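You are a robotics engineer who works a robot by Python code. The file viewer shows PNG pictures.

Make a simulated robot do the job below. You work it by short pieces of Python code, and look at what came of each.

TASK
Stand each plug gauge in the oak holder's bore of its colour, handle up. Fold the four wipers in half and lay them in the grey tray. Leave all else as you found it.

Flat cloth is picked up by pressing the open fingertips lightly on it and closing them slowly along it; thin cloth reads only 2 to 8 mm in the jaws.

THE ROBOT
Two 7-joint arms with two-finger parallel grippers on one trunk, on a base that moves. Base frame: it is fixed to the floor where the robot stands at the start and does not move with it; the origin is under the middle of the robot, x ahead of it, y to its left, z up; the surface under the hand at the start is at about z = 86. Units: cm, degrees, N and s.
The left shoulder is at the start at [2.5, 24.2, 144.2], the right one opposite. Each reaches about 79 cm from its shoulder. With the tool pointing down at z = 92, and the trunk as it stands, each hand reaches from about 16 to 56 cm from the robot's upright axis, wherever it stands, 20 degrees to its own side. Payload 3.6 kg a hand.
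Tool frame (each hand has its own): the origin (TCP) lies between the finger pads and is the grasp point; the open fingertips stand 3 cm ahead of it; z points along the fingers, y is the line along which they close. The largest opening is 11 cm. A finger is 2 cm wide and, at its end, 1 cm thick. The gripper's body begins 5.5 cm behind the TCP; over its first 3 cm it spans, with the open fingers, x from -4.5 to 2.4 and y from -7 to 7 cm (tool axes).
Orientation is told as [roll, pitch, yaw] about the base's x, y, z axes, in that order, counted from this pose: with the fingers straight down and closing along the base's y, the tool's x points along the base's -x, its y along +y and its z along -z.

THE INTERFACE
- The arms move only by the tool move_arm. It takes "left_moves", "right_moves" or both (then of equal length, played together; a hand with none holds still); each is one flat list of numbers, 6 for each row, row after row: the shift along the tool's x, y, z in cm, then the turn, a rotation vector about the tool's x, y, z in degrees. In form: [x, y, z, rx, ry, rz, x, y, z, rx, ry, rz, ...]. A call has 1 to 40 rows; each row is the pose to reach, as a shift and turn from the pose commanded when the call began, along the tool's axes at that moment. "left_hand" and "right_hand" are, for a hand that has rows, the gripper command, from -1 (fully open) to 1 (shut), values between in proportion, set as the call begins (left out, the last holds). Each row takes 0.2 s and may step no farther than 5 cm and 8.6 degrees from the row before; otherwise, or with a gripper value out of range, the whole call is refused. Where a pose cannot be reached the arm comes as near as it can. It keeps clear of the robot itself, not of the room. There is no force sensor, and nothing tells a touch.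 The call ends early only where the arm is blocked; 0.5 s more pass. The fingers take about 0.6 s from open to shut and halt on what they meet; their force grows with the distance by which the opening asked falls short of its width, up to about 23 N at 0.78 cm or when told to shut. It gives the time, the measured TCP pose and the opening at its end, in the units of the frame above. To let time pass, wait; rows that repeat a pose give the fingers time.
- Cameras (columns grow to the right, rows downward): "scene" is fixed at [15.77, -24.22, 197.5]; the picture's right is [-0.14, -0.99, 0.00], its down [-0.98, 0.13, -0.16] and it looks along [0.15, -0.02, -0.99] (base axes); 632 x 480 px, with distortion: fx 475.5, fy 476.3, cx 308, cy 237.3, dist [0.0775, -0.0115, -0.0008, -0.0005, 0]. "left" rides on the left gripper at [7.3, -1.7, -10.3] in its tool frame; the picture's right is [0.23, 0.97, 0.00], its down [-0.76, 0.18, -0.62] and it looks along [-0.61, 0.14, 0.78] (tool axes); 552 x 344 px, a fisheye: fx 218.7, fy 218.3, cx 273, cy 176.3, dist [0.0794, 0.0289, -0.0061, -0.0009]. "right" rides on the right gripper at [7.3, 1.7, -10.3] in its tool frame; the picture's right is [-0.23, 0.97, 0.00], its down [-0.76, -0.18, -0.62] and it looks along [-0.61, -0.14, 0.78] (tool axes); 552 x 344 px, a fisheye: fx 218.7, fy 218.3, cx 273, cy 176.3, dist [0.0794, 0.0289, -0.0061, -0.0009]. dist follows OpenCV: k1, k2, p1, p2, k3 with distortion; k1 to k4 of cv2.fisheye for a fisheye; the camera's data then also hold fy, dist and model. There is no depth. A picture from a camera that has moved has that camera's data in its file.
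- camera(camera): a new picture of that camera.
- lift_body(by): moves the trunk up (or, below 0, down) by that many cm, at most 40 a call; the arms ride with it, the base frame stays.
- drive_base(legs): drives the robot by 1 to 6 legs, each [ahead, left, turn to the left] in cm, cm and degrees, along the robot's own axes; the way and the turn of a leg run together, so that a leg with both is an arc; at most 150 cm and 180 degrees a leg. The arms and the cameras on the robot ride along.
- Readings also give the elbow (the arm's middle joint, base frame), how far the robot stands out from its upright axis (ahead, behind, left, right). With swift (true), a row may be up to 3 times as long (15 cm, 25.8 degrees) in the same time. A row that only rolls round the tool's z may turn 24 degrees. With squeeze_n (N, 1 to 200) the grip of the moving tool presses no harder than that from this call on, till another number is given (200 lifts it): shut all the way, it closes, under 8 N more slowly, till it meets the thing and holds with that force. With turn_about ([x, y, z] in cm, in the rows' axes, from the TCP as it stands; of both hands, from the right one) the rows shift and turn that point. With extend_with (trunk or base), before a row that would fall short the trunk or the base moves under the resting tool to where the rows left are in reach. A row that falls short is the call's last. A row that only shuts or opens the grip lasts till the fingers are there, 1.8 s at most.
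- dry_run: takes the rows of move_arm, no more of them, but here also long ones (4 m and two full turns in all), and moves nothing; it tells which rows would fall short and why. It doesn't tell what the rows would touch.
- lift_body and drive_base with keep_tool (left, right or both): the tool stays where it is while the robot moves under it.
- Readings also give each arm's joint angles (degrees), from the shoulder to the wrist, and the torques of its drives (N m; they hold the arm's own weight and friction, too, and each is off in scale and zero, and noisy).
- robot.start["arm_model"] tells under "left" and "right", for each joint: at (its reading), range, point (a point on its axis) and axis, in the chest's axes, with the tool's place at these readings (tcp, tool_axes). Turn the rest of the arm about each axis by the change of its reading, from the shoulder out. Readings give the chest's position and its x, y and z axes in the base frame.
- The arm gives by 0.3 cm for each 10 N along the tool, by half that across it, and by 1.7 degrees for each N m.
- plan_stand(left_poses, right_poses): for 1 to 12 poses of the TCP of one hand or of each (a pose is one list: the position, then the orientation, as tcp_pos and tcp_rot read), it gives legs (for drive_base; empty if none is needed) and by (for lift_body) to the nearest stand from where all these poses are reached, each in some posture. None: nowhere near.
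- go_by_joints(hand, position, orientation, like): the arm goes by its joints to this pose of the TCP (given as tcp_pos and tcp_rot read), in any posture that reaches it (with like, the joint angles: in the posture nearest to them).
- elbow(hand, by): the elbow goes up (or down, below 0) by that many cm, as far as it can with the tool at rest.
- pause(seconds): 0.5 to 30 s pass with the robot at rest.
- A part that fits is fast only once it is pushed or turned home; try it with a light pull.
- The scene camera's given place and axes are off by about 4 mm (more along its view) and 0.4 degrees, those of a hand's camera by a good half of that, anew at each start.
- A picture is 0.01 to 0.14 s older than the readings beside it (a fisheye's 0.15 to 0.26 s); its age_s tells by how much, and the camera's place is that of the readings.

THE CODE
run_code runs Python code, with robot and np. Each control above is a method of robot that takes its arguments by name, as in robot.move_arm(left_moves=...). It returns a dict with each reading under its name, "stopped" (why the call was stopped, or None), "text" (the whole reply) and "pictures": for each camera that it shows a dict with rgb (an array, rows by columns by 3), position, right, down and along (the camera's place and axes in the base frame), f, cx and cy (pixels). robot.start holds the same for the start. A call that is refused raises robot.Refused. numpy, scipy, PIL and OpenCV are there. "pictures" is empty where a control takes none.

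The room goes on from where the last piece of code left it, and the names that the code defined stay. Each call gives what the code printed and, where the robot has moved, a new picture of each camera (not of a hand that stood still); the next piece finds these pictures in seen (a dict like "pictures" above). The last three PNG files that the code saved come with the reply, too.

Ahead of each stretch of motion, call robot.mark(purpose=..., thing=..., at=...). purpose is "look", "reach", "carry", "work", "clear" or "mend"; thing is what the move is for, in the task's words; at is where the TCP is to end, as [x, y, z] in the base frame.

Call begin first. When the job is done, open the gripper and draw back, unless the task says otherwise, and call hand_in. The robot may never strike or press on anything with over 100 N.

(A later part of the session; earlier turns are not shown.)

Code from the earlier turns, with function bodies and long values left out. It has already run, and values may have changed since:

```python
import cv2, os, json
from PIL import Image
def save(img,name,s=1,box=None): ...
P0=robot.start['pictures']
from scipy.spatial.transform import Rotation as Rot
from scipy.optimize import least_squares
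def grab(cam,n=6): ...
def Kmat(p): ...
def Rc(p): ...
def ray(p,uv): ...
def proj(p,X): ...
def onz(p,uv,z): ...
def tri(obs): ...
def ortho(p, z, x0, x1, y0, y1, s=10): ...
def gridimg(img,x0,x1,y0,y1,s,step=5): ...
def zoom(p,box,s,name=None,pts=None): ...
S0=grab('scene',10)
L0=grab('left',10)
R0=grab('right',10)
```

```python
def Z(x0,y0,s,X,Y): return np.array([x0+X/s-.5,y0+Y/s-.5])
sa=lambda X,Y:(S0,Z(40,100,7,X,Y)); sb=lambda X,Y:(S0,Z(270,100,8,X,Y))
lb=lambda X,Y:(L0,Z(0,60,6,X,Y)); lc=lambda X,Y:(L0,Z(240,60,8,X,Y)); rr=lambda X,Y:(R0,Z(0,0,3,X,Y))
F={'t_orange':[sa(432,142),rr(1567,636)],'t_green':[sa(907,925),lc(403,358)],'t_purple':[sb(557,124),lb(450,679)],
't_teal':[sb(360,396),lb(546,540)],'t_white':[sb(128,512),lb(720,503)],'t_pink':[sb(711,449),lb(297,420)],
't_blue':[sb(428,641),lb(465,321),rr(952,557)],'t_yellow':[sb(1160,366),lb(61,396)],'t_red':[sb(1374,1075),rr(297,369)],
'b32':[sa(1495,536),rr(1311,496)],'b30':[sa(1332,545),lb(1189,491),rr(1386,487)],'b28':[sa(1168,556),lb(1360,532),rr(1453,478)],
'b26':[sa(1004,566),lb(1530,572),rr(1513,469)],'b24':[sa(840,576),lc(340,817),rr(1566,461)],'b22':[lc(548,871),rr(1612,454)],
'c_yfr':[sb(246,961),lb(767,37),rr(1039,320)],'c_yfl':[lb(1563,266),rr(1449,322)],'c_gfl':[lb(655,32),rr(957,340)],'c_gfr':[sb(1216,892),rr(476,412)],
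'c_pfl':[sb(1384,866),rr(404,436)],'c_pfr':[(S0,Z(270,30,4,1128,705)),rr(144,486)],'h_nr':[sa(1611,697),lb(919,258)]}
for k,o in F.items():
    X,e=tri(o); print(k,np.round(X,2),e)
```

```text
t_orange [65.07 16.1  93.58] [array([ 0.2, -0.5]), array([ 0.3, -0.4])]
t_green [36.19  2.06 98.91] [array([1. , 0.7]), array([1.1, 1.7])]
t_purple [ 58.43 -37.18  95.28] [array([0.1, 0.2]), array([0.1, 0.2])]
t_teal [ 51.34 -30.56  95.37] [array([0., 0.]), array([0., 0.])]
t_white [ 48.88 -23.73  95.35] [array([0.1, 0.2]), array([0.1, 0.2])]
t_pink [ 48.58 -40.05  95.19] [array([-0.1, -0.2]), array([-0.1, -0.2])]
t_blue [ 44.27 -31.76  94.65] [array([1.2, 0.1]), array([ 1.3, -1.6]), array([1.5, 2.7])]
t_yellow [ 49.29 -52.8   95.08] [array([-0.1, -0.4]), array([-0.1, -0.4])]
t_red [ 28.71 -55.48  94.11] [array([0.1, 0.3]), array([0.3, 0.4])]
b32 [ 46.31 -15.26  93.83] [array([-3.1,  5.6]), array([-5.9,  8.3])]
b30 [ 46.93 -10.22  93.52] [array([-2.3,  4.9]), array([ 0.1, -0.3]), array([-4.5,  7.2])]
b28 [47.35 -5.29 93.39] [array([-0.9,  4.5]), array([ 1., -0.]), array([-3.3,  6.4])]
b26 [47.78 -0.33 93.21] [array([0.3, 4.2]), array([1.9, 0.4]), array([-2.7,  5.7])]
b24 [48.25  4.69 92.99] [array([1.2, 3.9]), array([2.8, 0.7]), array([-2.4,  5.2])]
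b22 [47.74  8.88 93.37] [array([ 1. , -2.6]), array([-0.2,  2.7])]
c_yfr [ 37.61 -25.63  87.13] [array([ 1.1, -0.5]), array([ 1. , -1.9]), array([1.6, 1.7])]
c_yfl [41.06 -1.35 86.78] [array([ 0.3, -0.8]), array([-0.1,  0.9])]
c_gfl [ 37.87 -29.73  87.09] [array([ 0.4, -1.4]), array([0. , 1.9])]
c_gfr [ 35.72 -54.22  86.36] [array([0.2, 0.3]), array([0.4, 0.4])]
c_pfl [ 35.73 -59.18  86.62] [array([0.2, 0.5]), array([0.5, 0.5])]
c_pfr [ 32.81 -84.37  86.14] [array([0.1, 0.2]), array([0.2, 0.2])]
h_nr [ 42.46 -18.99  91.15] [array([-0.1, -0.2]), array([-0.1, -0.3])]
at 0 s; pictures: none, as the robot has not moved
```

```python
F.update({'b32':[sa(1495,536)],'b30':[sa(1332,545),lb(1189,491),rr(1311,496)],'b28':[sa(1168,556),lb(1360,532),rr(1386,487)],
'b26':[sa(1004,566),lb(1530,572),rr(1453,478)],'b24':[sa(840,576),lc(340,817),rr(1513,469)],'b22':[lc(548,871),rr(1566,461)],'b20':[lc(743,922),rr(1612,454)]})
F['c_wfr']=[rr(1514,314),lc(388,403)]
F['c_wfl']=[lc(1271,704)]
del F['c_wfr']; del F['c_wfl']
def adj(p,d):
    q=dict(p); R=Rot.from_rotvec(np.radians(d[3:6])).as_matrix()@Rc(p)
    q['position']=p['position']+d[:3]; q['right'],q['down'],q['along']=R.T; return q
keys=list(F)
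def unpack(x):
    cams={id(S0):adj(S0,x[0:6]),id(L0):adj(L0,x[6:12]),id(R0):adj(R0,x[12:18])}
    zs=dict(t=x[18],b=x[19],h=x[19],c=x[20])
    pts={k:np.r_[x[21+2*i:23+2*i],zs[k[0]]] for i,k in enumerate(keys)}
    return cams,pts
def res(x):
    cams,pts=unpack(x); r=[]
    for k in keys:
        for p,uv in F[k]: r+=list((proj(cams[id(p)],pts[k])[0]-uv)/0.35)
    r+=list(x[0:3]/[.3,.3,.6])+list(x[3:6]/.3)+list(x[6:9]/.3)+list(x[9:12]/.35)+list(x[12:15]/.3)+list(x[15:18]/.35)
    return np.array(r)
x0=np.r_[np.zeros(18),95,90.5,86.3,np.concatenate([onz(F[k][0][0],F[k][0][1],{'t':95,'b':90.5,'h':90.5,'c':86.3}[k[0]])[:2] for k in keys])]
sol=least_squares(res,x0,loss='soft_l1'); x=sol.x
print(np.round(x[:21],2)); cams,pts=unpack(x)
for k in keys: print(k,np.round(pts[k],2),[np.round(proj(cams[id(p)],pts[k])[0]-uv,1) for p,uv in F[k]])
```

```text
[ 3.000e-02 -8.000e-02 -2.500e-01 -1.700e-01 -6.000e-02 -6.000e-02
 -6.000e-02  2.700e-01 -5.000e-02  3.900e-01  1.700e-01 -1.100e-01
  3.000e-02 -1.300e-01  1.200e-01 -8.000e-02 -1.600e-01  1.300e-01
  9.406e+01  8.950e+01  8.632e+01]
t_orange [64.75 15.42 94.06] [array([0. , 0.1]), array([0.1, 0.3])]
t_green [37.49  3.07 94.06] [array([-0., -0.]), array([ 0., -0.])]
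t_purple [ 59.03 -37.76  94.06] [array([0.1, 0. ]), array([ 0.2, -0. ])]
t_teal [ 51.9  -31.08  94.06] [array([ 0.1, -0.2]), array([ 0.2, -0.2])]
t_white [ 49.41 -24.11  94.06] [array([-0.1, -0. ]), array([-0.1,  0. ])]
t_pink [ 48.97 -40.63  94.06] [array([0., 0.]), array([0., 0.])]
t_blue [ 44.56 -31.98  94.06] [array([0.1, 0. ]), array([ 0.1, -0. ]), array([-0. ,  0.1])]
t_yellow [ 49.59 -53.47  94.06] [array([-0.1,  0. ]), array([-0.2,  0.1])]
t_red [ 28.83 -55.85  94.06] [array([0. , 0.2]), array([0. , 0.1])]
b32 [ 48.89 -16.22  89.5 ] [array([-0., -0.])]
b30 [ 49.25 -10.82  89.5 ] [array([0. , 0.2]), array([ 0.1, -0. ]), array([-0. ,  0.2])]
b28 [49.66 -5.42 89.5 ] [array([ 0.1, -0.1]), array([0., 0.]), array([ 0. , -0.1])]
b26 [ 5.003e+01 -4.000e-02  8.950e+01] [array([ 0.1, -0.1]), array([-0. ,  0.2]), array([ 0. , -0.2])]
b24 [50.38  5.34 89.5 ] [array([-0., -0.]), array([-0. ,  0.1]), array([-0.1, -0.2])]
b22 [50.76 10.72 89.5 ] [array([ 0.1, -0. ]), array([-0.1, -0. ])]
c_yfr [ 37.84 -25.73  86.32] [array([-0.3, -0.2]), array([-0.1, -0.4]), array([-0. ,  0.1])]
c_yfl [41.21 -0.88 86.32] [array([-0.1,  0.2]), array([ 0. , -0.2])]
c_gfl [ 38.08 -29.73  86.32] [array([0. , 0.2]), array([-0. , -0.1])]
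c_gfr [ 35.88 -54.58  86.32] [array([-0.1,  0.1]), array([-0. ,  0.1])]
c_pfl [ 35.96 -59.72  86.32] [array([0.4, 0. ]), array([ 0.3, -0.1])]
c_pfr [ 32.96 -84.65  86.32] [array([-0.1, -0.2]), array([-0.2, -0. ])]
h_nr [ 42.96 -19.29  89.5 ] [array([-0.3, -0.1]), array([-0.2, -0.1])]
b20 [51.15 16.1  89.5 ] [array([-0. , -0.1]), array([0.1, 0.1])]
at 0 s; pictures: none, as the robot has not moved
```

```python
S0a,L0a,R0a=cams[id(S0)],cams[id(L0)],cams[id(R0)]
dS=x[0:6].copy(); dL0=x[6:12].copy(); dR0=x[12:18].copy()
from scipy.ndimage import map_coordinates
def samp(p,X,ch=None):
    uv=proj(p,X); im=p.get('f32',p['rgb'].astype(np.float32))
    return np.stack([map_coordinates(im[:,:,c],[uv[:,1],uv[:,0]],order=3,mode='nearest') for c in range(3)],-1)
def fit_bore(p,c,z,r0,angs=None,span=0.5,it=3,gamma=1.0):
    c=np.array(c[:2],float); r=r0
    A=np.radians(np.arange(0,360,6) if angs is None else angs)
    for _ in range(it):
        t=np.linspace(-span,span,41); rr_=r+t
        X=np.stack([c[0]+np.outer(np.cos(A),rr_),c[1]+np.outer(np.sin(A),rr_),np.full((len(A),len(t)),z)],-1)
        g=samp(p,X.reshape(-1,3))[:,:2].mean(1).reshape(len(A),-1)**gamma
        d=np.gradient(g,axis=1); E=[]
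        for i in range(len(A)):
            j=np.argmax(d[i,2:-2])+2; a,b,e=d[i,j-1:j+2]; o=0.5*(a-e)/(a-2*b+e+1e-9); o=np.clip(o,-1,1)
            q=rr_[j]+o*(t[1]-t[0]); E.append(c+q*np.array([np.cos(A[i]),np.sin(A[i])]))
        E=np.array(E)
        s=least_squares(lambda v:np.hypot(*(E-v[:2]).T)-v[2],np.r_[c,r],loss='cauchy',f_scale=.03); c=s.x[:2]; r=s.x[2]
    return c,r,np.median(np.abs(s.fun))
for n in (32,30,28,26,24,22,20):
    out=[]
    for p in (S0a,L0a,R0a):
        c,r,e=fit_bore(p,pts['b%d'%n],89.5,n/20+.05); out.append((np.round(c,2),round(2*r,3),round(e,3)))
    print(n,out)
def circ(c,z,r,n=40):
    a=np.linspace(0,2*np.pi,n,endpoint=False); return np.c_[c[0]+r*np.cos(a),c[1]+r*np.sin(a),np.full(n,z)]
G=dict(red=16,yellow=18,green=20,blue=22,orange=24,white=26,purple=28,teal=30,pink=32)
GP={g:pts['t_'+g][:2].copy() for g in G}
def gauge_pts(g,c,zb,hp=2.8,H=7.96,rh=.9):
    return np.r_[circ(c,zb,G[g]/20),circ(c,zb+hp,G[g]/20),circ(c,zb+H,rh)]
allp=np.concatenate([gauge_pts(g,GP[g],86.1) for g in G])
zoom(L0a,(0,80,160,190),10,'a.png',proj(L0a,allp)); zoom(R0a,(230,130,390,215),10,'b.png',proj(R0a,allp)); zoom(R0a,(80,80,160,140),14,'c.png',proj(R0a,allp))
```

```text
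32 [(array([ 48.88, -16.23]), np.float64(3.237), np.float64(0.018)), (array([ 48.42, -15.63]), np.float64(3.832), np.float64(0.121)), (array([ 48.61, -16.03]), np.float64(3.55), np.float64(0.17))]
30 [(array([ 49.26, -10.85]), np.float64(3.024), np.float64(0.012)), (array([ 49.3 , -10.83]), np.float64(3.056), np.float64(0.017)), (array([ 49.34, -10.77]), np.float64(2.911), np.float64(0.016))]
28 [(array([49.62, -5.42]), np.float64(2.825), np.float64(0.02)), (array([49.69, -5.42]), np.float64(2.848), np.float64(0.011)), (array([49.74, -5.38]), np.float64(2.73), np.float64(0.015))]
26 [(array([ 4.999e+01, -3.000e-02]), np.float64(2.644), np.float64(0.019)), (array([ 5.004e+01, -3.000e-02]), np.float64(2.607), np.float64(0.024)), (array([5.011e+01, 3.000e-02]), np.float64(2.521), np.float64(0.018))]
24 [(array([50.38,  5.33]), np.float64(2.439), np.float64(0.015)), (array([50.42,  5.38]), np.float64(2.448), np.float64(0.015)), (array([50.51,  5.43]), np.float64(2.32), np.float64(0.021))]
22 [(array([50.57, 10.84]), np.float64(2.78), np.float64(0.081)), (array([50.82, 10.78]), np.float64(2.206), np.float64(0.022)), (array([50.84, 10.79]), np.float64(2.082), np.float64(0.028))]
20 [(array([51.19, 15.37]), np.float64(1.619), np.float64(0.09)), (array([51.21, 16.15]), np.float64(1.981), np.float64(0.015)), (array([51.24, 16.2 ]), np.float64(1.875), np.float64(0.032))]
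at 0 s; pictures: a.png, b.png, c.png
```

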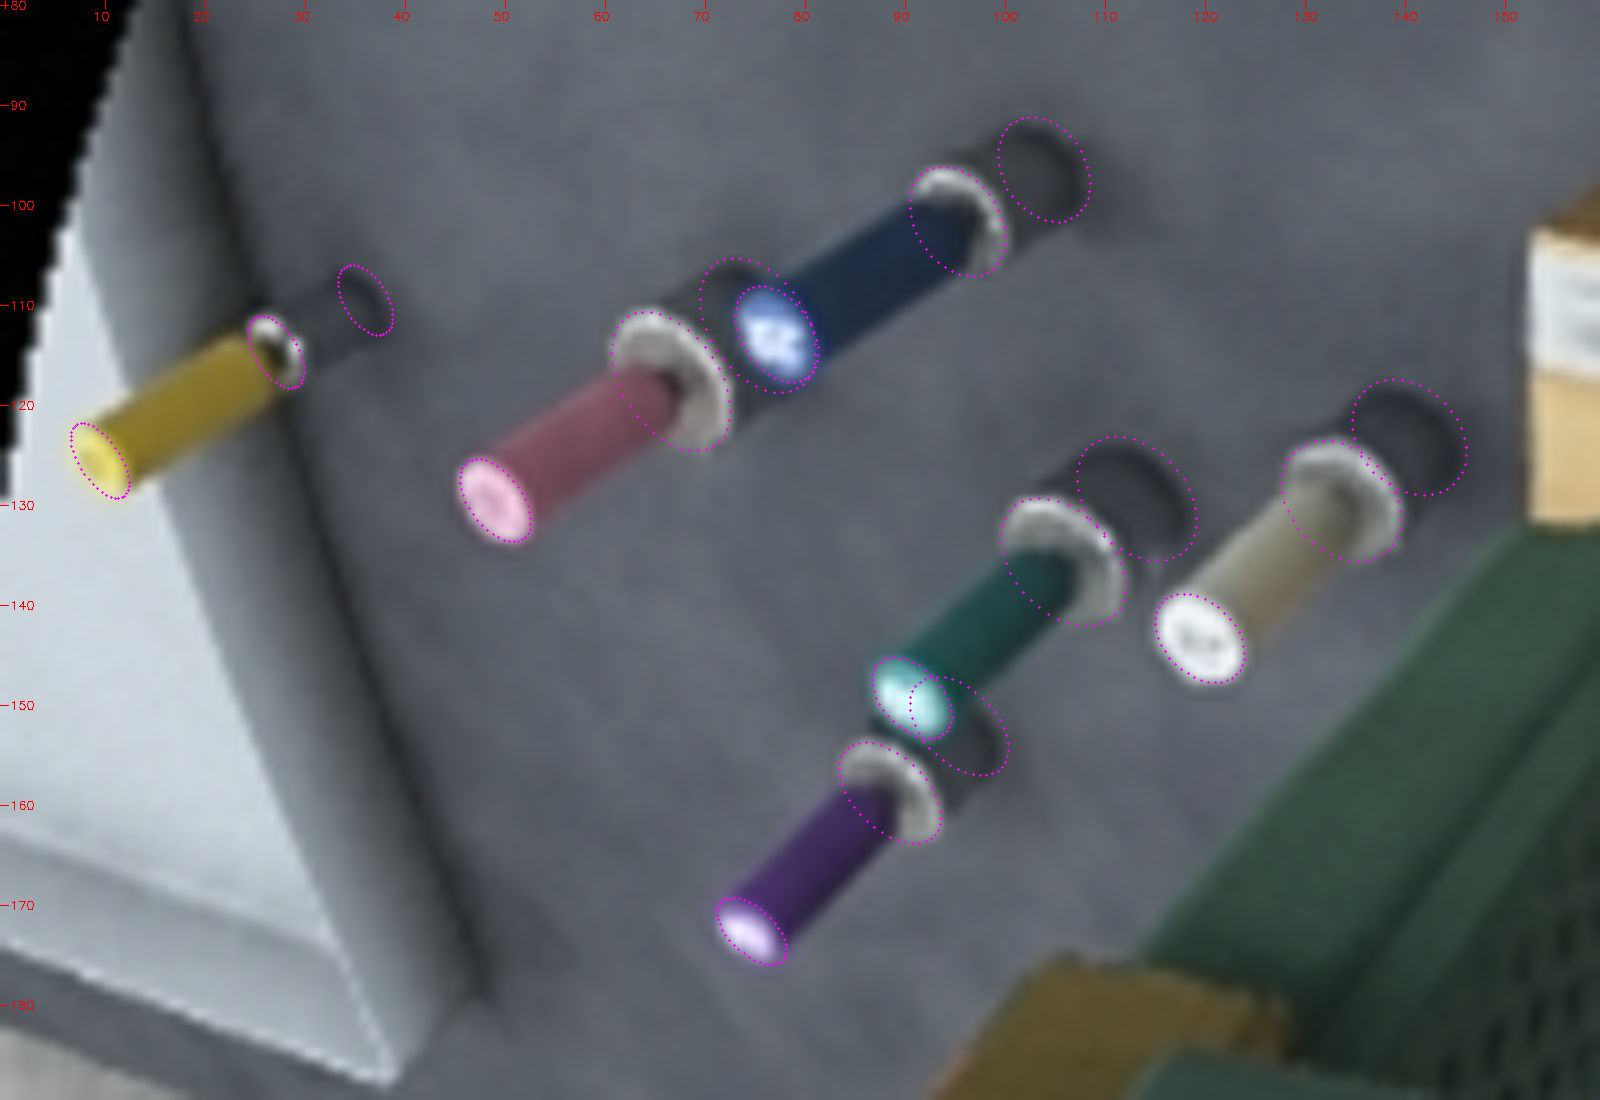

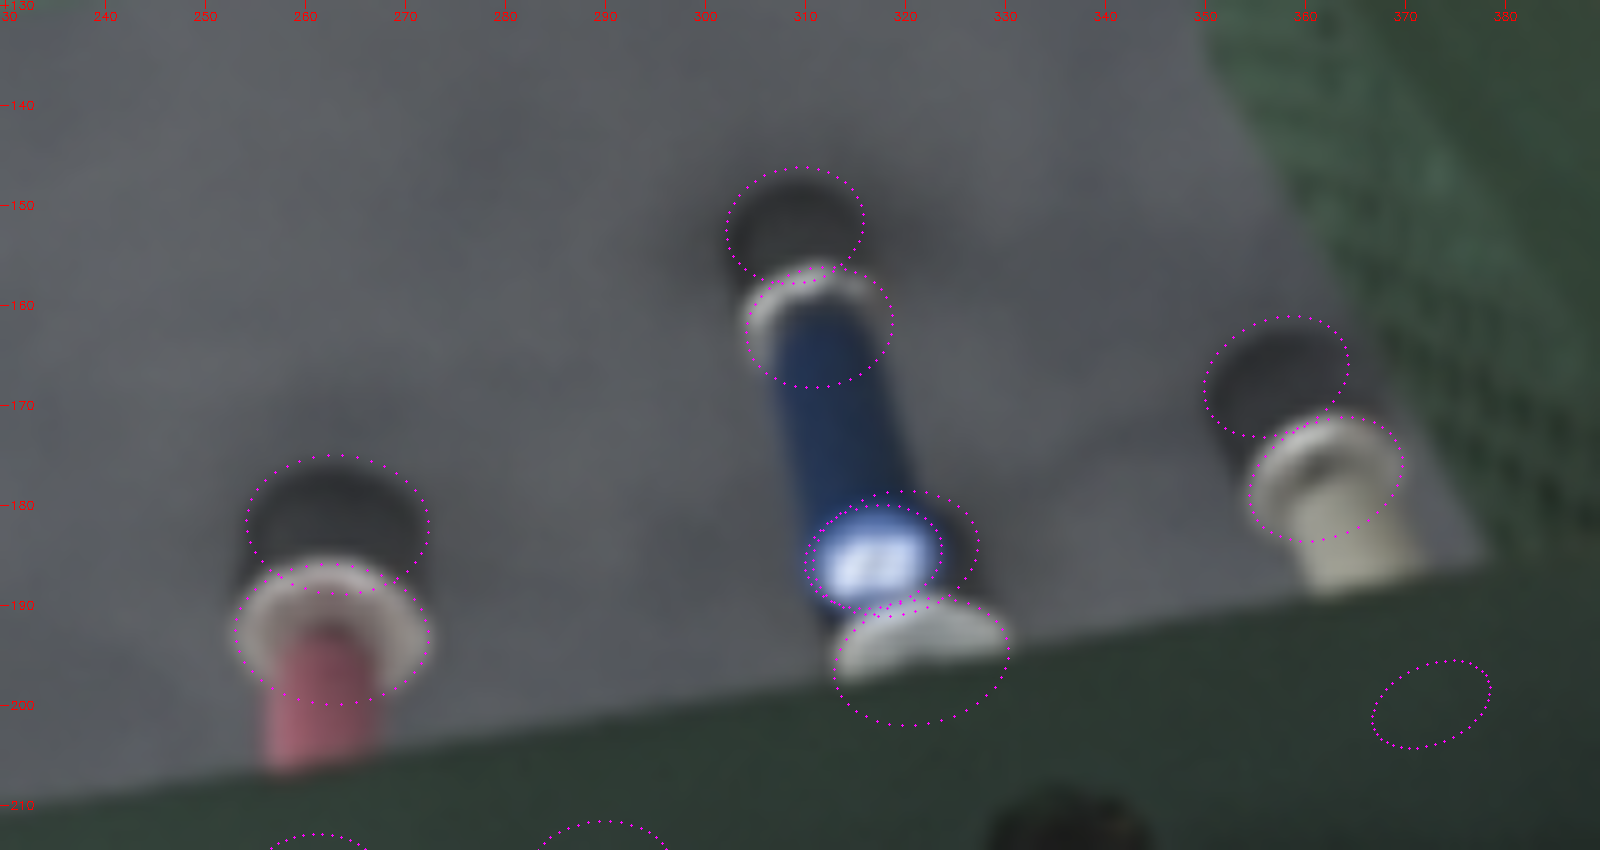

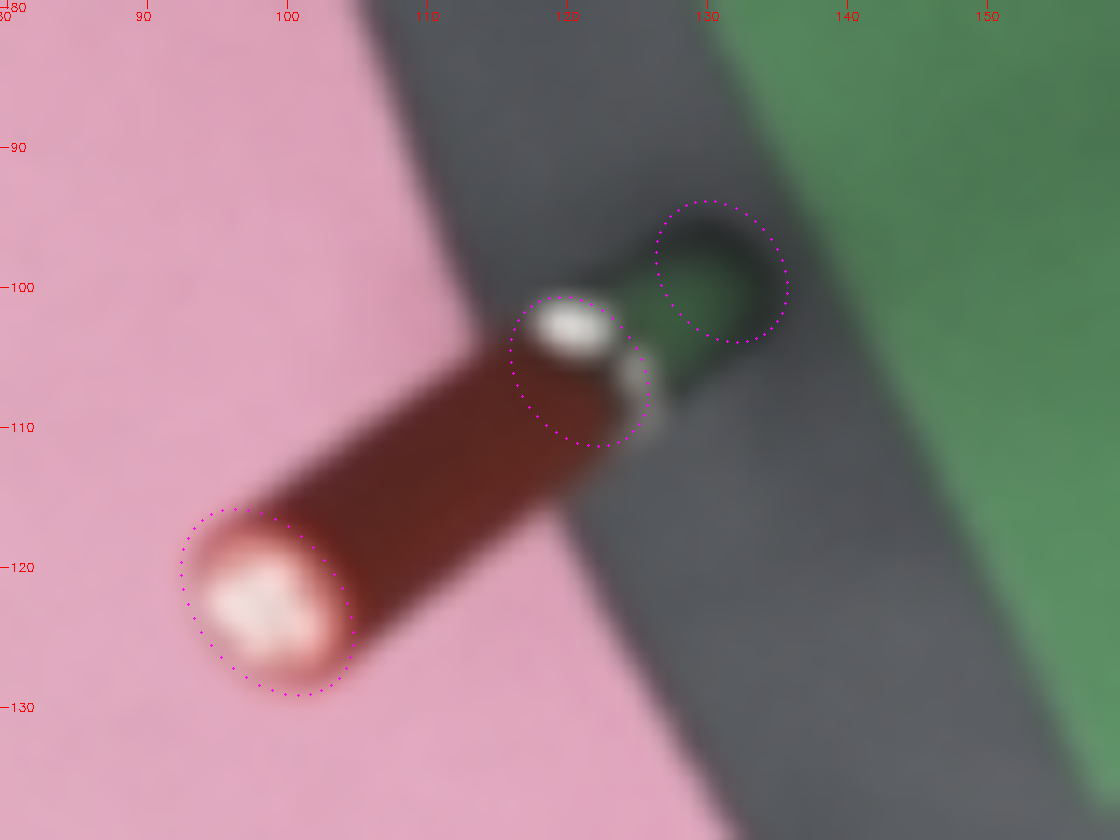

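```python
BP={n:np.array([48.89,-16.22])+(32-n)/2*np.array([0.378,5.387]) for n in range(16,34,2)}
def ps(l=None,r=None):
    kw={}
    if l: kw['left_poses']=l
    if r: kw['right_poses']=r
    o=robot.plan_stand(**kw); return o['text']
P=lambda c,z,yaw=0:[float(c[0]),float(c[1]),z,0,0,yaw]
print(ps(l=[P(GP['green'],93),P(BP[20],94)]))
print(ps(l=[P(GP['orange'],93),P(BP[24],94)]))
for g in ['white','blue','teal','pink','purple','yellow','red']:
    print(g,ps(r=[P(GP[g],93),P(BP[G[g]],94)]))
zoom(S0,(0,300,632,480),2.5,'a.png')
```

```text
legs: []
by: -20.0
legs: [[0.0, 0.0, -30.0]]
by: -20.0
white legs: []
by: -30.0
blue legs: [[0.0, 7.5, 0.0], [0.0, 0.0, 15.0]]
by: -20.0
teal legs: []
by: -20.0
pink legs: []
by: -20.0
purple legs: []
by: -40.0
yellow legs: [[0.0, -7.5, 0.0], [0.0, 0.0, 60.0]]
by: -20.0
red legs: [[0.0, 0.0, 60.0]]
by: -20.0
at 0 s; pictures: scene, a.png
```

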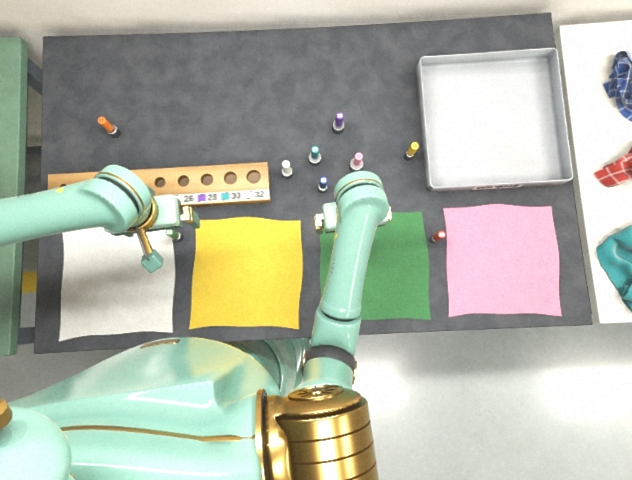

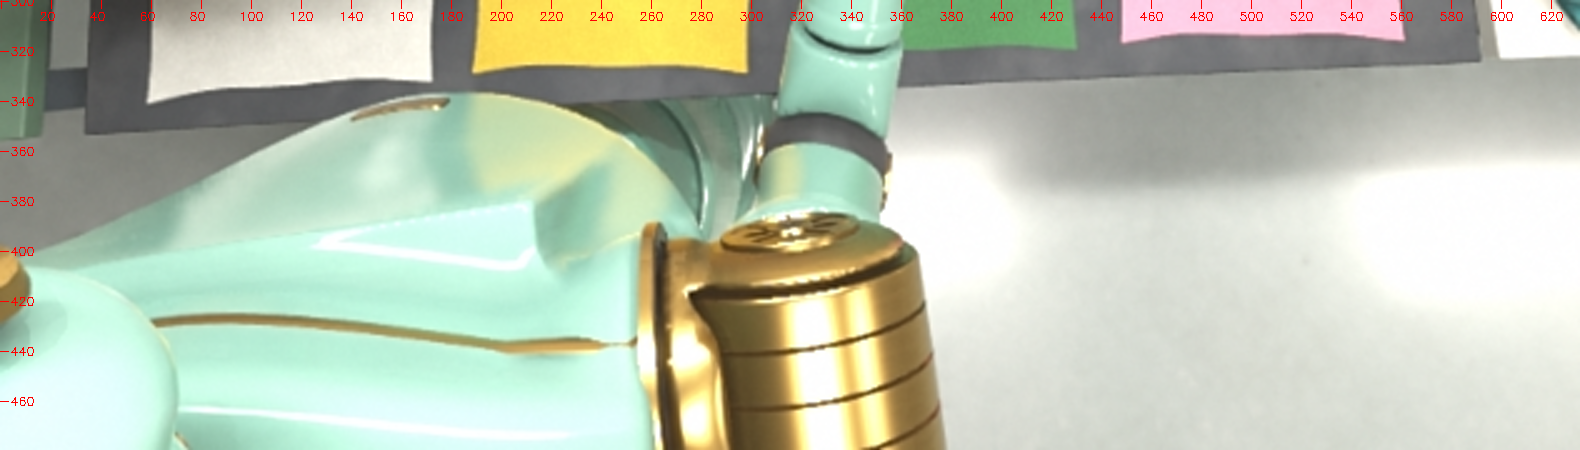

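```python
AM=robot.start['arm_model']
def Rrpy(rpy): return Rot.from_euler('xyz',rpy,degrees=True).as_matrix()@np.diag([-1.,1,-1])
def rpyR(R): return Rot.from_matrix(R@np.diag([-1.,1,-1])).as_euler('xyz',degrees=True)
def rod(a,t):
    K=np.array([[0,-a[2],a[1]],[a[2],0,-a[0]],[-a[1],a[0],0]]); return np.eye(3)+np.sin(t)*K+(1-np.cos(t))*K@K
ARM={h:dict(at=np.array(AM[h]['at']),pt=np.array(AM[h]['point']),ax=np.array([np.array(a)/np.linalg.norm(a) for a in AM[h]['axis']]),
   rg=np.array(AM[h]['range']),tcp=np.array(AM[h]['tcp']),Rt=np.array(AM[h]['tool_axes']).T) for h in ('left','right')}
def fk(h,q,chest):
    A=ARM[h]; R=chest[1].copy(); t=chest[0].copy(); ps_=[]; ax=[]
    for i in range(7):
        ps_.append(R@A['pt'][i]+t); ax.append(R@A['ax'][i])
        Ri=rod(A['ax'][i],np.radians(q[i]-A['at'][i])); t=t+R@(A['pt'][i]-Ri@A['pt'][i]); R=R@Ri
    return R@A['tcp']+t,R@A['Rt'],np.array(ps_),np.array(ax)
def chest_at(x,y,hd,dz):
    Rz=Rot.from_euler('z',hd,degrees=True).as_matrix()
    return (np.array([x,y,144.22+dz])+Rz@np.array([.67,0,0]),Rz@Rot.from_euler('y',.8,degrees=True).as_matrix())
def ik(h,p,R,chest,q0,it=60):
    A=ARM[h]; q=np.array(q0,float)
    for k in range(it):
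        t,Rt,ps_,ax=fk(h,q,chest)
        e=np.r_[p-t,20*Rot.from_matrix(R@Rt.T).as_rotvec()]
        if np.linalg.norm(e)<.01: break
        J=np.r_[np.cross(ax,t-ps_).T,20*ax.T]
        w=np.ones(7)
        for _ in range(2):
            dq=np.degrees((J*w).T@np.linalg.solve((J*w)@(J*w).T+1.0*np.eye(6),e))*w
            bad=((q>=A['rg'][:,1]-1)&(dq>0))|((q<=A['rg'][:,0]+1)&(dq<0))
            if not bad.any(): break
            w[bad]=0
        dq*=min(1,15/max(np.abs(dq).max(),1e-9)); q=np.clip(q+dq,A['rg'][:,0]+.5,A['rg'][:,1]-.5)
    return q,np.linalg.norm(e),ps_[3]
for h in ('left','right'):
    t,Rt,ps_,ax=fk(h,robot.start[h+'_joint angles'],chest_at(0,0,0,0)); print(np.round(t,2),np.round(rpyR(Rt),1),np.linalg.norm(ps_[3]-ps_[1]),np.linalg.norm(ps_[5]-ps_[3]),np.linalg.norm(t-ps_[5]))
    print(np.round(np.degrees(np.arccos([ax[i]@ax[i+1] for i in range(6)])),1))
Image.fromarray(gridimg(ortho(S0a,86.1,-10,25,-45,45,18),-10,25,-45,45,18)).save('a.png')
```

```text
[ 35.08  -0.15 113.45] [-0.3 -0.2 -0. ] 31.34030322282044 28.939721770914158 19.003254984886336
[90. 90. 90. 90. 60. 60.]
[ 32.47 -34.86 104.89] [-0.  -0.2  0. ] 31.340844040424283 28.950180286897577 19.00304186176519
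[90. 90. 90. 90. 60. 60.]
at 0 s; pictures: a.png
```

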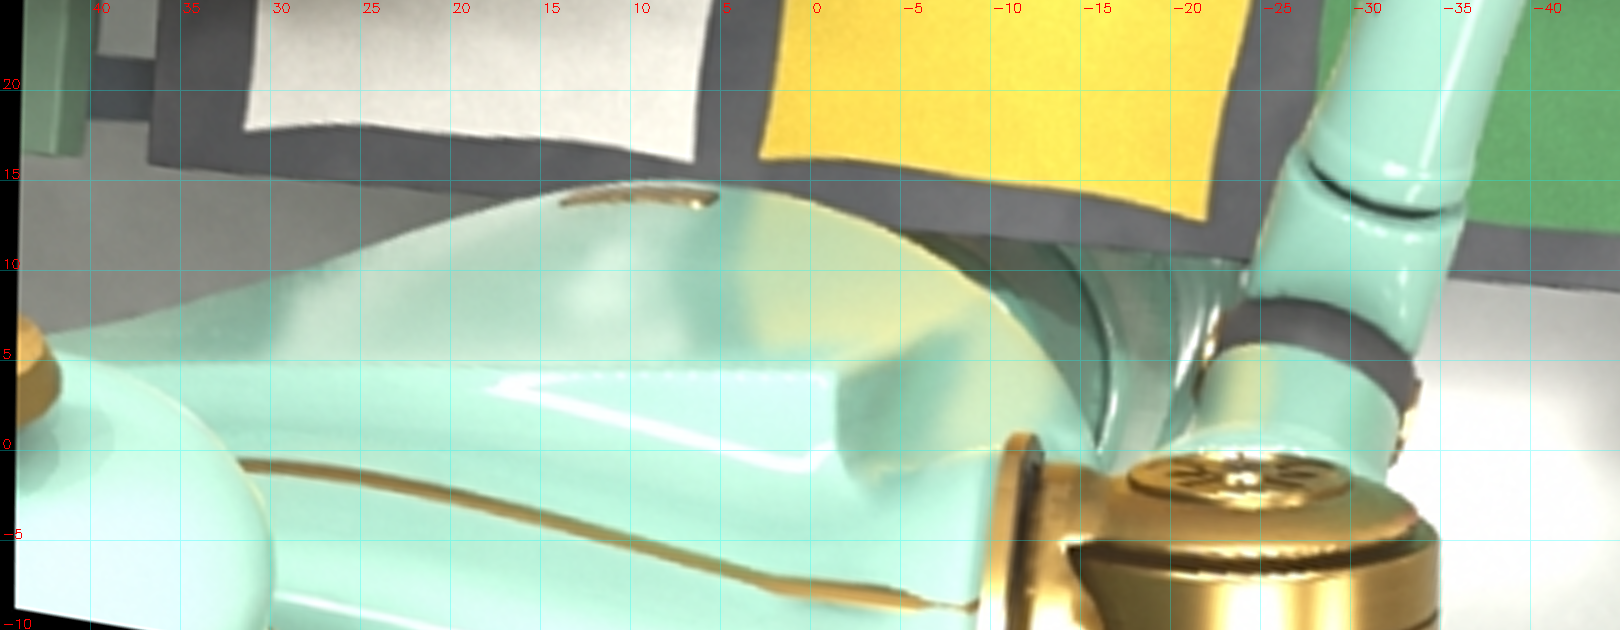

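```python
for xx in (50,52,54,56,58,60,62,64,68):
    print(xx,ps(r=[[xx,-24.2,93,0,0,0]]).replace('\n',' '))
ST=dict(robot.start)
def cur(h): return np.array(ST[h+'_tcp_pos'],float),Rrpy(ST[h+'_tcp_rot'])
def rows_of(h,poses,base=None):
    p0,R0_=base if base is not None else cur(h); out=[]
    for p,R in poses: out+=list(R0_.T@(np.array(p)-p0))+list(np.degrees(Rot.from_matrix(R0_.T@R).as_rotvec()))
    return [float(v) for v in out]
def dry(h,poses):
    return robot.dry_run(**{h+'_moves':rows_of(h,poses)})['text']
print(dry('right',[([49,-24,106],Rrpy([0,0,0])),([50,0,107],Rrpy([0,0,0]))]))
print(dry('left',[([37.5,3,93],Rrpy([0,0,0])),([51.2,16.1,98],Rrpy([0,0,0])),([51.2,16.1,94],Rrpy([0,0,0]))]))
print(dry('left',[([50,10,110],Rrpy([0,-20,0])),([64.75,15.4,106],Rrpy([0,-25,0]))]))
print(dry('right',[([59,-37.8,106],Rrpy([0,0,0]))]))
```

```text
50 legs: [] by: -20.0
52 legs: [] by: -20.0
54 legs: [] by: -30.0
56 legs: [] by: -30.0
58 legs: [] by: -40.0
60 legs: [] by: -40.0
62 legs: [] by: -50.0
64 legs: [[0.0, 0.0, 30.0]] by: -20.0
68 legs: [[0.0, 0.0, 60.0]] by: -20.0
right hand would fall short: row 2 (row 2: the arm would meet the other arm; short by 3.5 cm and 0.0 degrees; another posture of the arm reaches the last pose; with extend_with the robot looks for a place from which the rows are in reach)
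every row is in reach
every row is in reach
right hand would fall short: row 1 (row 1: the arm is stretched; short by 0.9 cm and 0.0 degrees; the last pose is in reach with the trunk moved by -5.0 cm; with extend_with the robot looks for a place from which the rows are in reach)
at 0 s; pictures: scene
```

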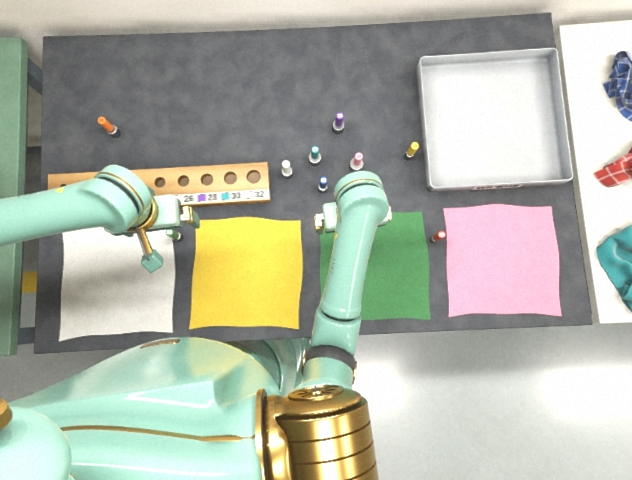

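```python
pp=np.concatenate([np.r_[circ(BP[n],89.5,n/20+.05),circ(BP[n],89.5-d,n/20+.05)[[0,1,2,3,4,5,6,7,8,9,10,36,37,38,39,35,34,33,32,31]]] for n,d in ((30,2.0),(28,2.3),(26,2.6),(24,2.3))])
zoom(L0a,(185,128,295,172),15,'a.png',proj(L0a,pp)); zoom(L0a,(185,128,295,172),15,'b.png')
from scipy.spatial.transform import Slerp
def blendpath(wps,rad):
    # wps: list of (p,R); corners rounded with quadratic Beziers; returns dense positions and a waypoint parameter
    Pw=[np.array(w[0],float) for w in wps]; n=len(Pw); out=[Pw[0]]; par=[0.]
    rad=[rad]*n if np.isscalar(rad) else [0]+list(rad)+[0]
    def line(a,b,ta,tb):
        for s in np.linspace(0,1,30)[1:]: out.append(a+(b-a)*s); par.append(ta+(tb-ta)*s)
    last=Pw[0]; lt=0.
    for i in range(1,n-1):
        la=np.linalg.norm(Pw[i]-Pw[i-1]); lb_=np.linalg.norm(Pw[i+1]-Pw[i])
        fa=min(rad[i]/max(la,1e-6),.5 if i>1 else .9); fb=min(rad[i]/max(lb_,1e-6),.5 if i<n-2 else .9)
        a=Pw[i]+(Pw[i-1]-Pw[i])*fa; b=Pw[i]+(Pw[i+1]-Pw[i])*fb
        line(last,a,lt,i-fa)
        for s in np.linspace(0,1,30)[1:]:
            out.append((1-s)**2*a+2*s*(1-s)*Pw[i]+s*s*b); par.append((1-s)**2*(i-fa)+2*s*(1-s)*i+s*s*(i+fb))
        last=b; lt=i+fb
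    line(last,Pw[-1],lt,n-1)
    return np.array(out),np.clip(np.array(par),0,n-1)
def traj(start,wps,v=4.0,w=7.5,rad=4,n=None):
    W=[start]+[(np.array(p,float),Rrpy(R) if np.ndim(R)==1 else R) for p,R in wps]
    Pd,par=blendpath(W,rad); Rd=Slerp(np.arange(len(W)),Rot.from_matrix([a[1] for a in W]))(par)
    ds=np.maximum(np.linalg.norm(np.diff(Pd,axis=0),axis=1)/v,np.degrees((Rd[:-1].inv()*Rd[1:]).magnitude())/w)+1e-9
    s=np.r_[0,np.cumsum(ds)]; Lr=s[-1]
    def prof(N):
        k=np.arange(N); g=np.minimum(np.minimum((k+1)/2.0,(N-k)/2.5),1.0); return np.cumsum(g)/g.sum(),g.sum()
    N=1
    while prof(N)[1]<Lr and not (N==1 and Lr<.4): N+=1
    if n is not None: N=max(n,N)
    u=prof(N)[0]*Lr; t=np.interp(u,s,par)
    Ro=Slerp(np.arange(len(W)),Rot.from_matrix([a[1] for a in W]))(np.clip(t,0,len(W)-1)).as_matrix()
    return [(np.array([np.interp(ui,s,Pd[:,j]) for j in range(3)]),Ro[i]) for i,ui in enumerate(u)]
def gcmd(o): return float(np.clip(1-2*o/11.,-1,1))
CMD={}
def show(r):
    print('t=%.1f'%r['clock'],'stopped:',r['stopped'])
    for h in ('left','right'):
        if h+'_tcp_pos' in r: print(' ',h,r[h+'_tcp_pos'],r[h+'_tcp_rot'],'open',r[h+'_opening'],'q',r[h+'_joint angles'],'el',r[h+'_elbow'])
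def upd(r):
    ST.update({k:v for k,v in r.items() if k not in('pictures',)}); return r
def move(left=None,right=None,lo=None,ro=None,v=4.0,w=7.5,rad=4,test=False,quiet=False,base=None,n=None,**kw):
    W={h:x for h,x in (('left',left),('right',right)) if x is not None}
    B={h:(base[h] if base and h in base else cur(h)) for h in W}
    T={h:traj(B[h],W[h],v,w,rad,n) for h in W}; N=max(len(t) for t in T.values())
    T={h:traj(B[h],W[h],v,w,rad,N) for h in W}
    args={h+'_moves':rows_of(h,T[h],B[h]) for h in W}
    d=robot.dry_run(**args)['text']
    if test or 'every row is in reach' not in d:
        print('rows',N,d); return None
    if lo is not None: args['left_hand']=gcmd(lo)
    if ro is not None: args['right_hand']=gcmd(ro)
    r=upd(robot.move_arm(**args,**kw))
    for h in W: CMD[h]=T[h][-1]
    if not quiet or r['stopped']: show(r)
    return r
def grip(lo=None,ro=None,**kw):
    args={}
    if lo is not None: args.update(left_moves=[0.]*6,left_hand=gcmd(lo))
    if ro is not None: args.update(right_moves=[0.]*6,right_hand=gcmd(ro))
    r=upd(robot.move_arm(**args,**kw)); show(r); return r
def mark(p,t,at): robot.mark(purpose=p,thing=t,at=[float(a) for a in at])
move(left=[([37.5,3.07,100],[0,0,0])],right=[([44.56,-31.98,101],[0,0,80])],test=True)
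```

```text
rows 12 every row is in reach
at 0 s; pictures: scene, a.png, b.png
```

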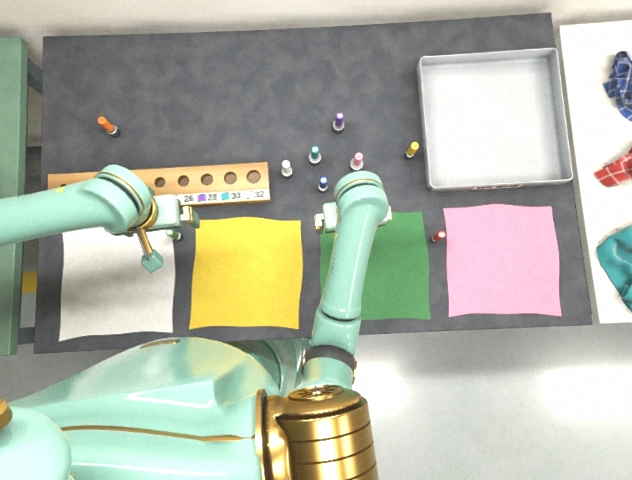

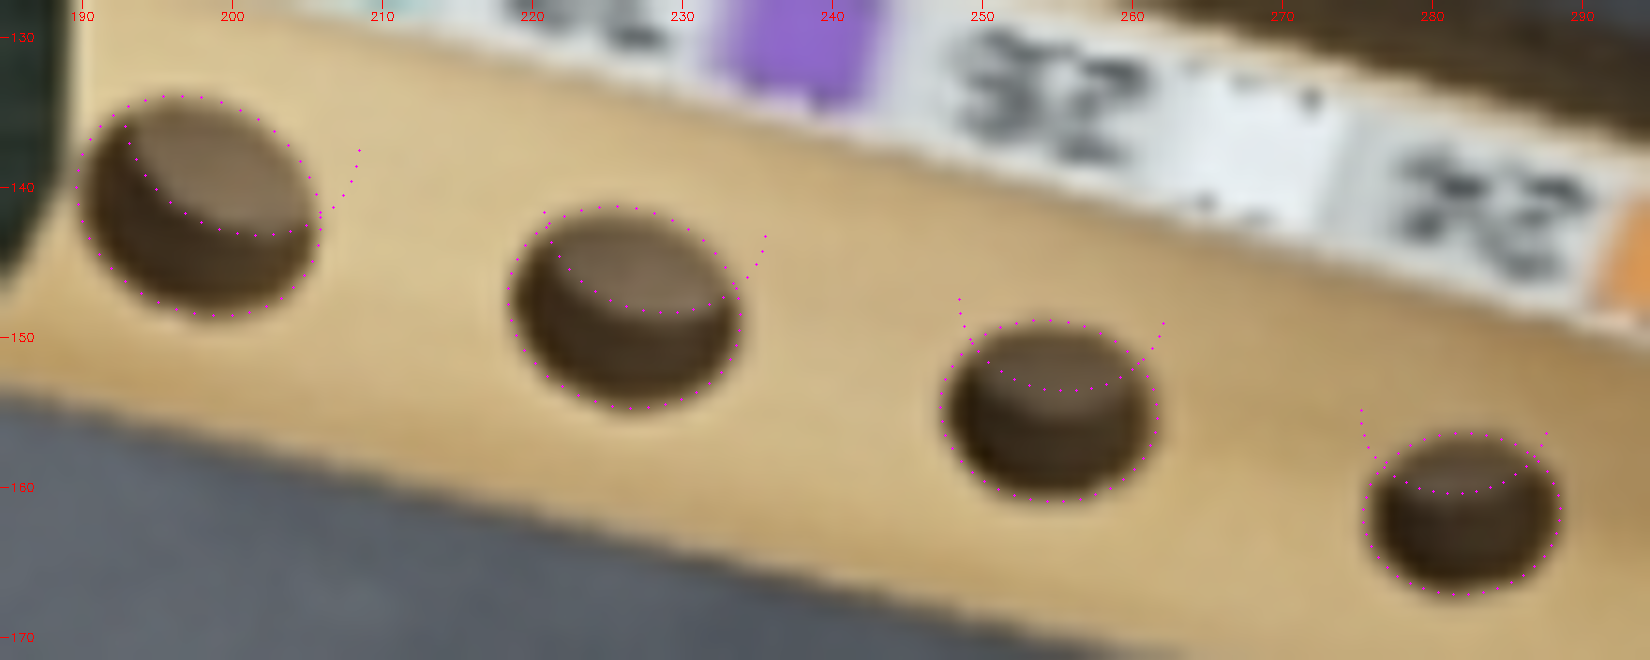

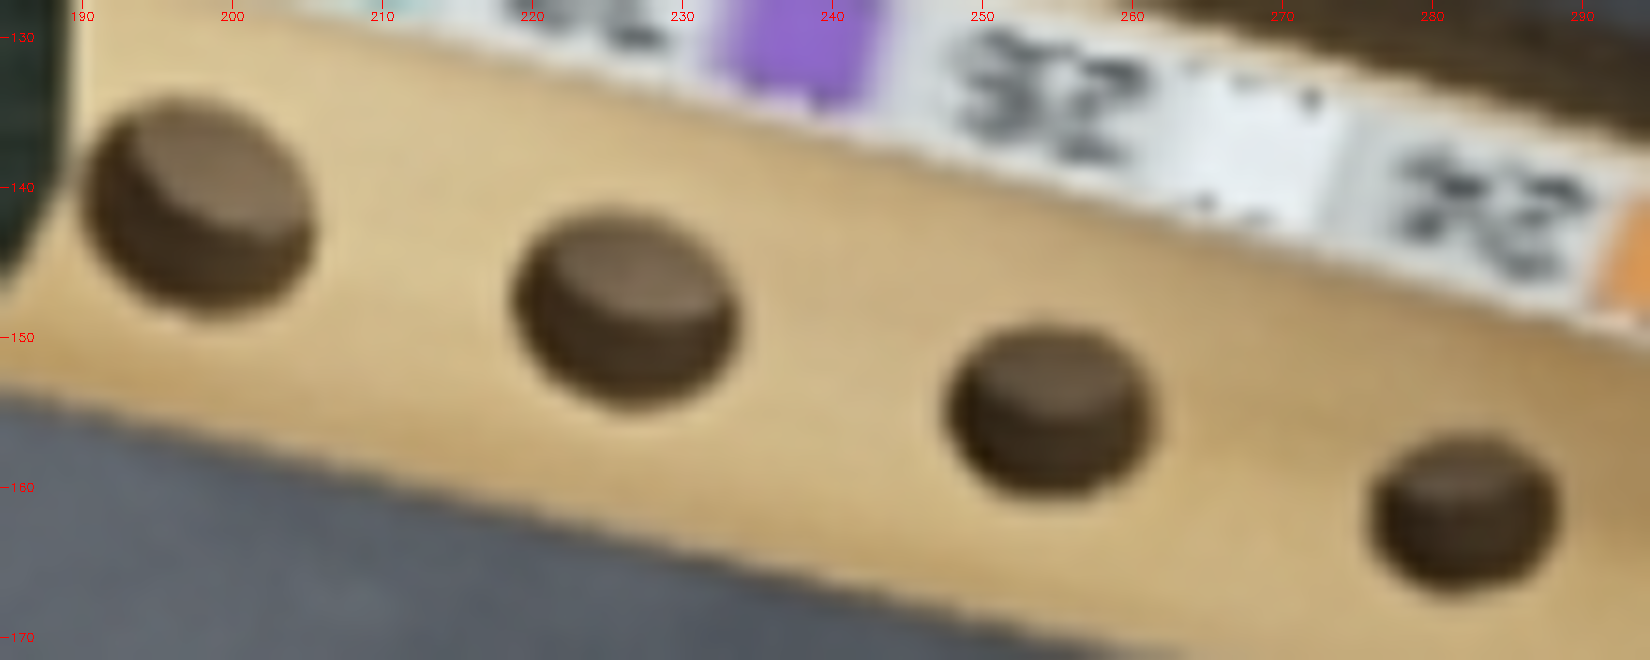

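```python
mark('reach','green and blue plug gauges',[37.5,3.07,99])
r=move(left=[([37.5,3.07,99],[0,0,0])],right=[([44.56,-31.98,100],[0,0,82])],lo=4.6,ro=4.6)
S1=grab('scene',6); L1=grab('left',8); R1=grab('right',8)
zoom(R1,(0,0,552,344),3,'a.png'); zoom(L1,(0,0,552,344),3,'b.png')
```

```text
t=3.0 stopped: None
  left [37.48, 3.01, 98.98] [-0.2, -0.1, 0.0] open 4.58 q [48.7, 14.0, -82.8, 84.0, 80.0, -98.6, 100.3] el [25.71, 28.9, 123.8]
  right [44.53, -31.91, 99.99] [-0.2, 0.1, 82.3] open 4.56 q [20.9, 6.9, 5.6, 80.6, 139.8, 126.3, 46.3] el [15.9, -28.2, 116.21]
at 3 s; pictures: scene, right, left, a.png, b.png
```

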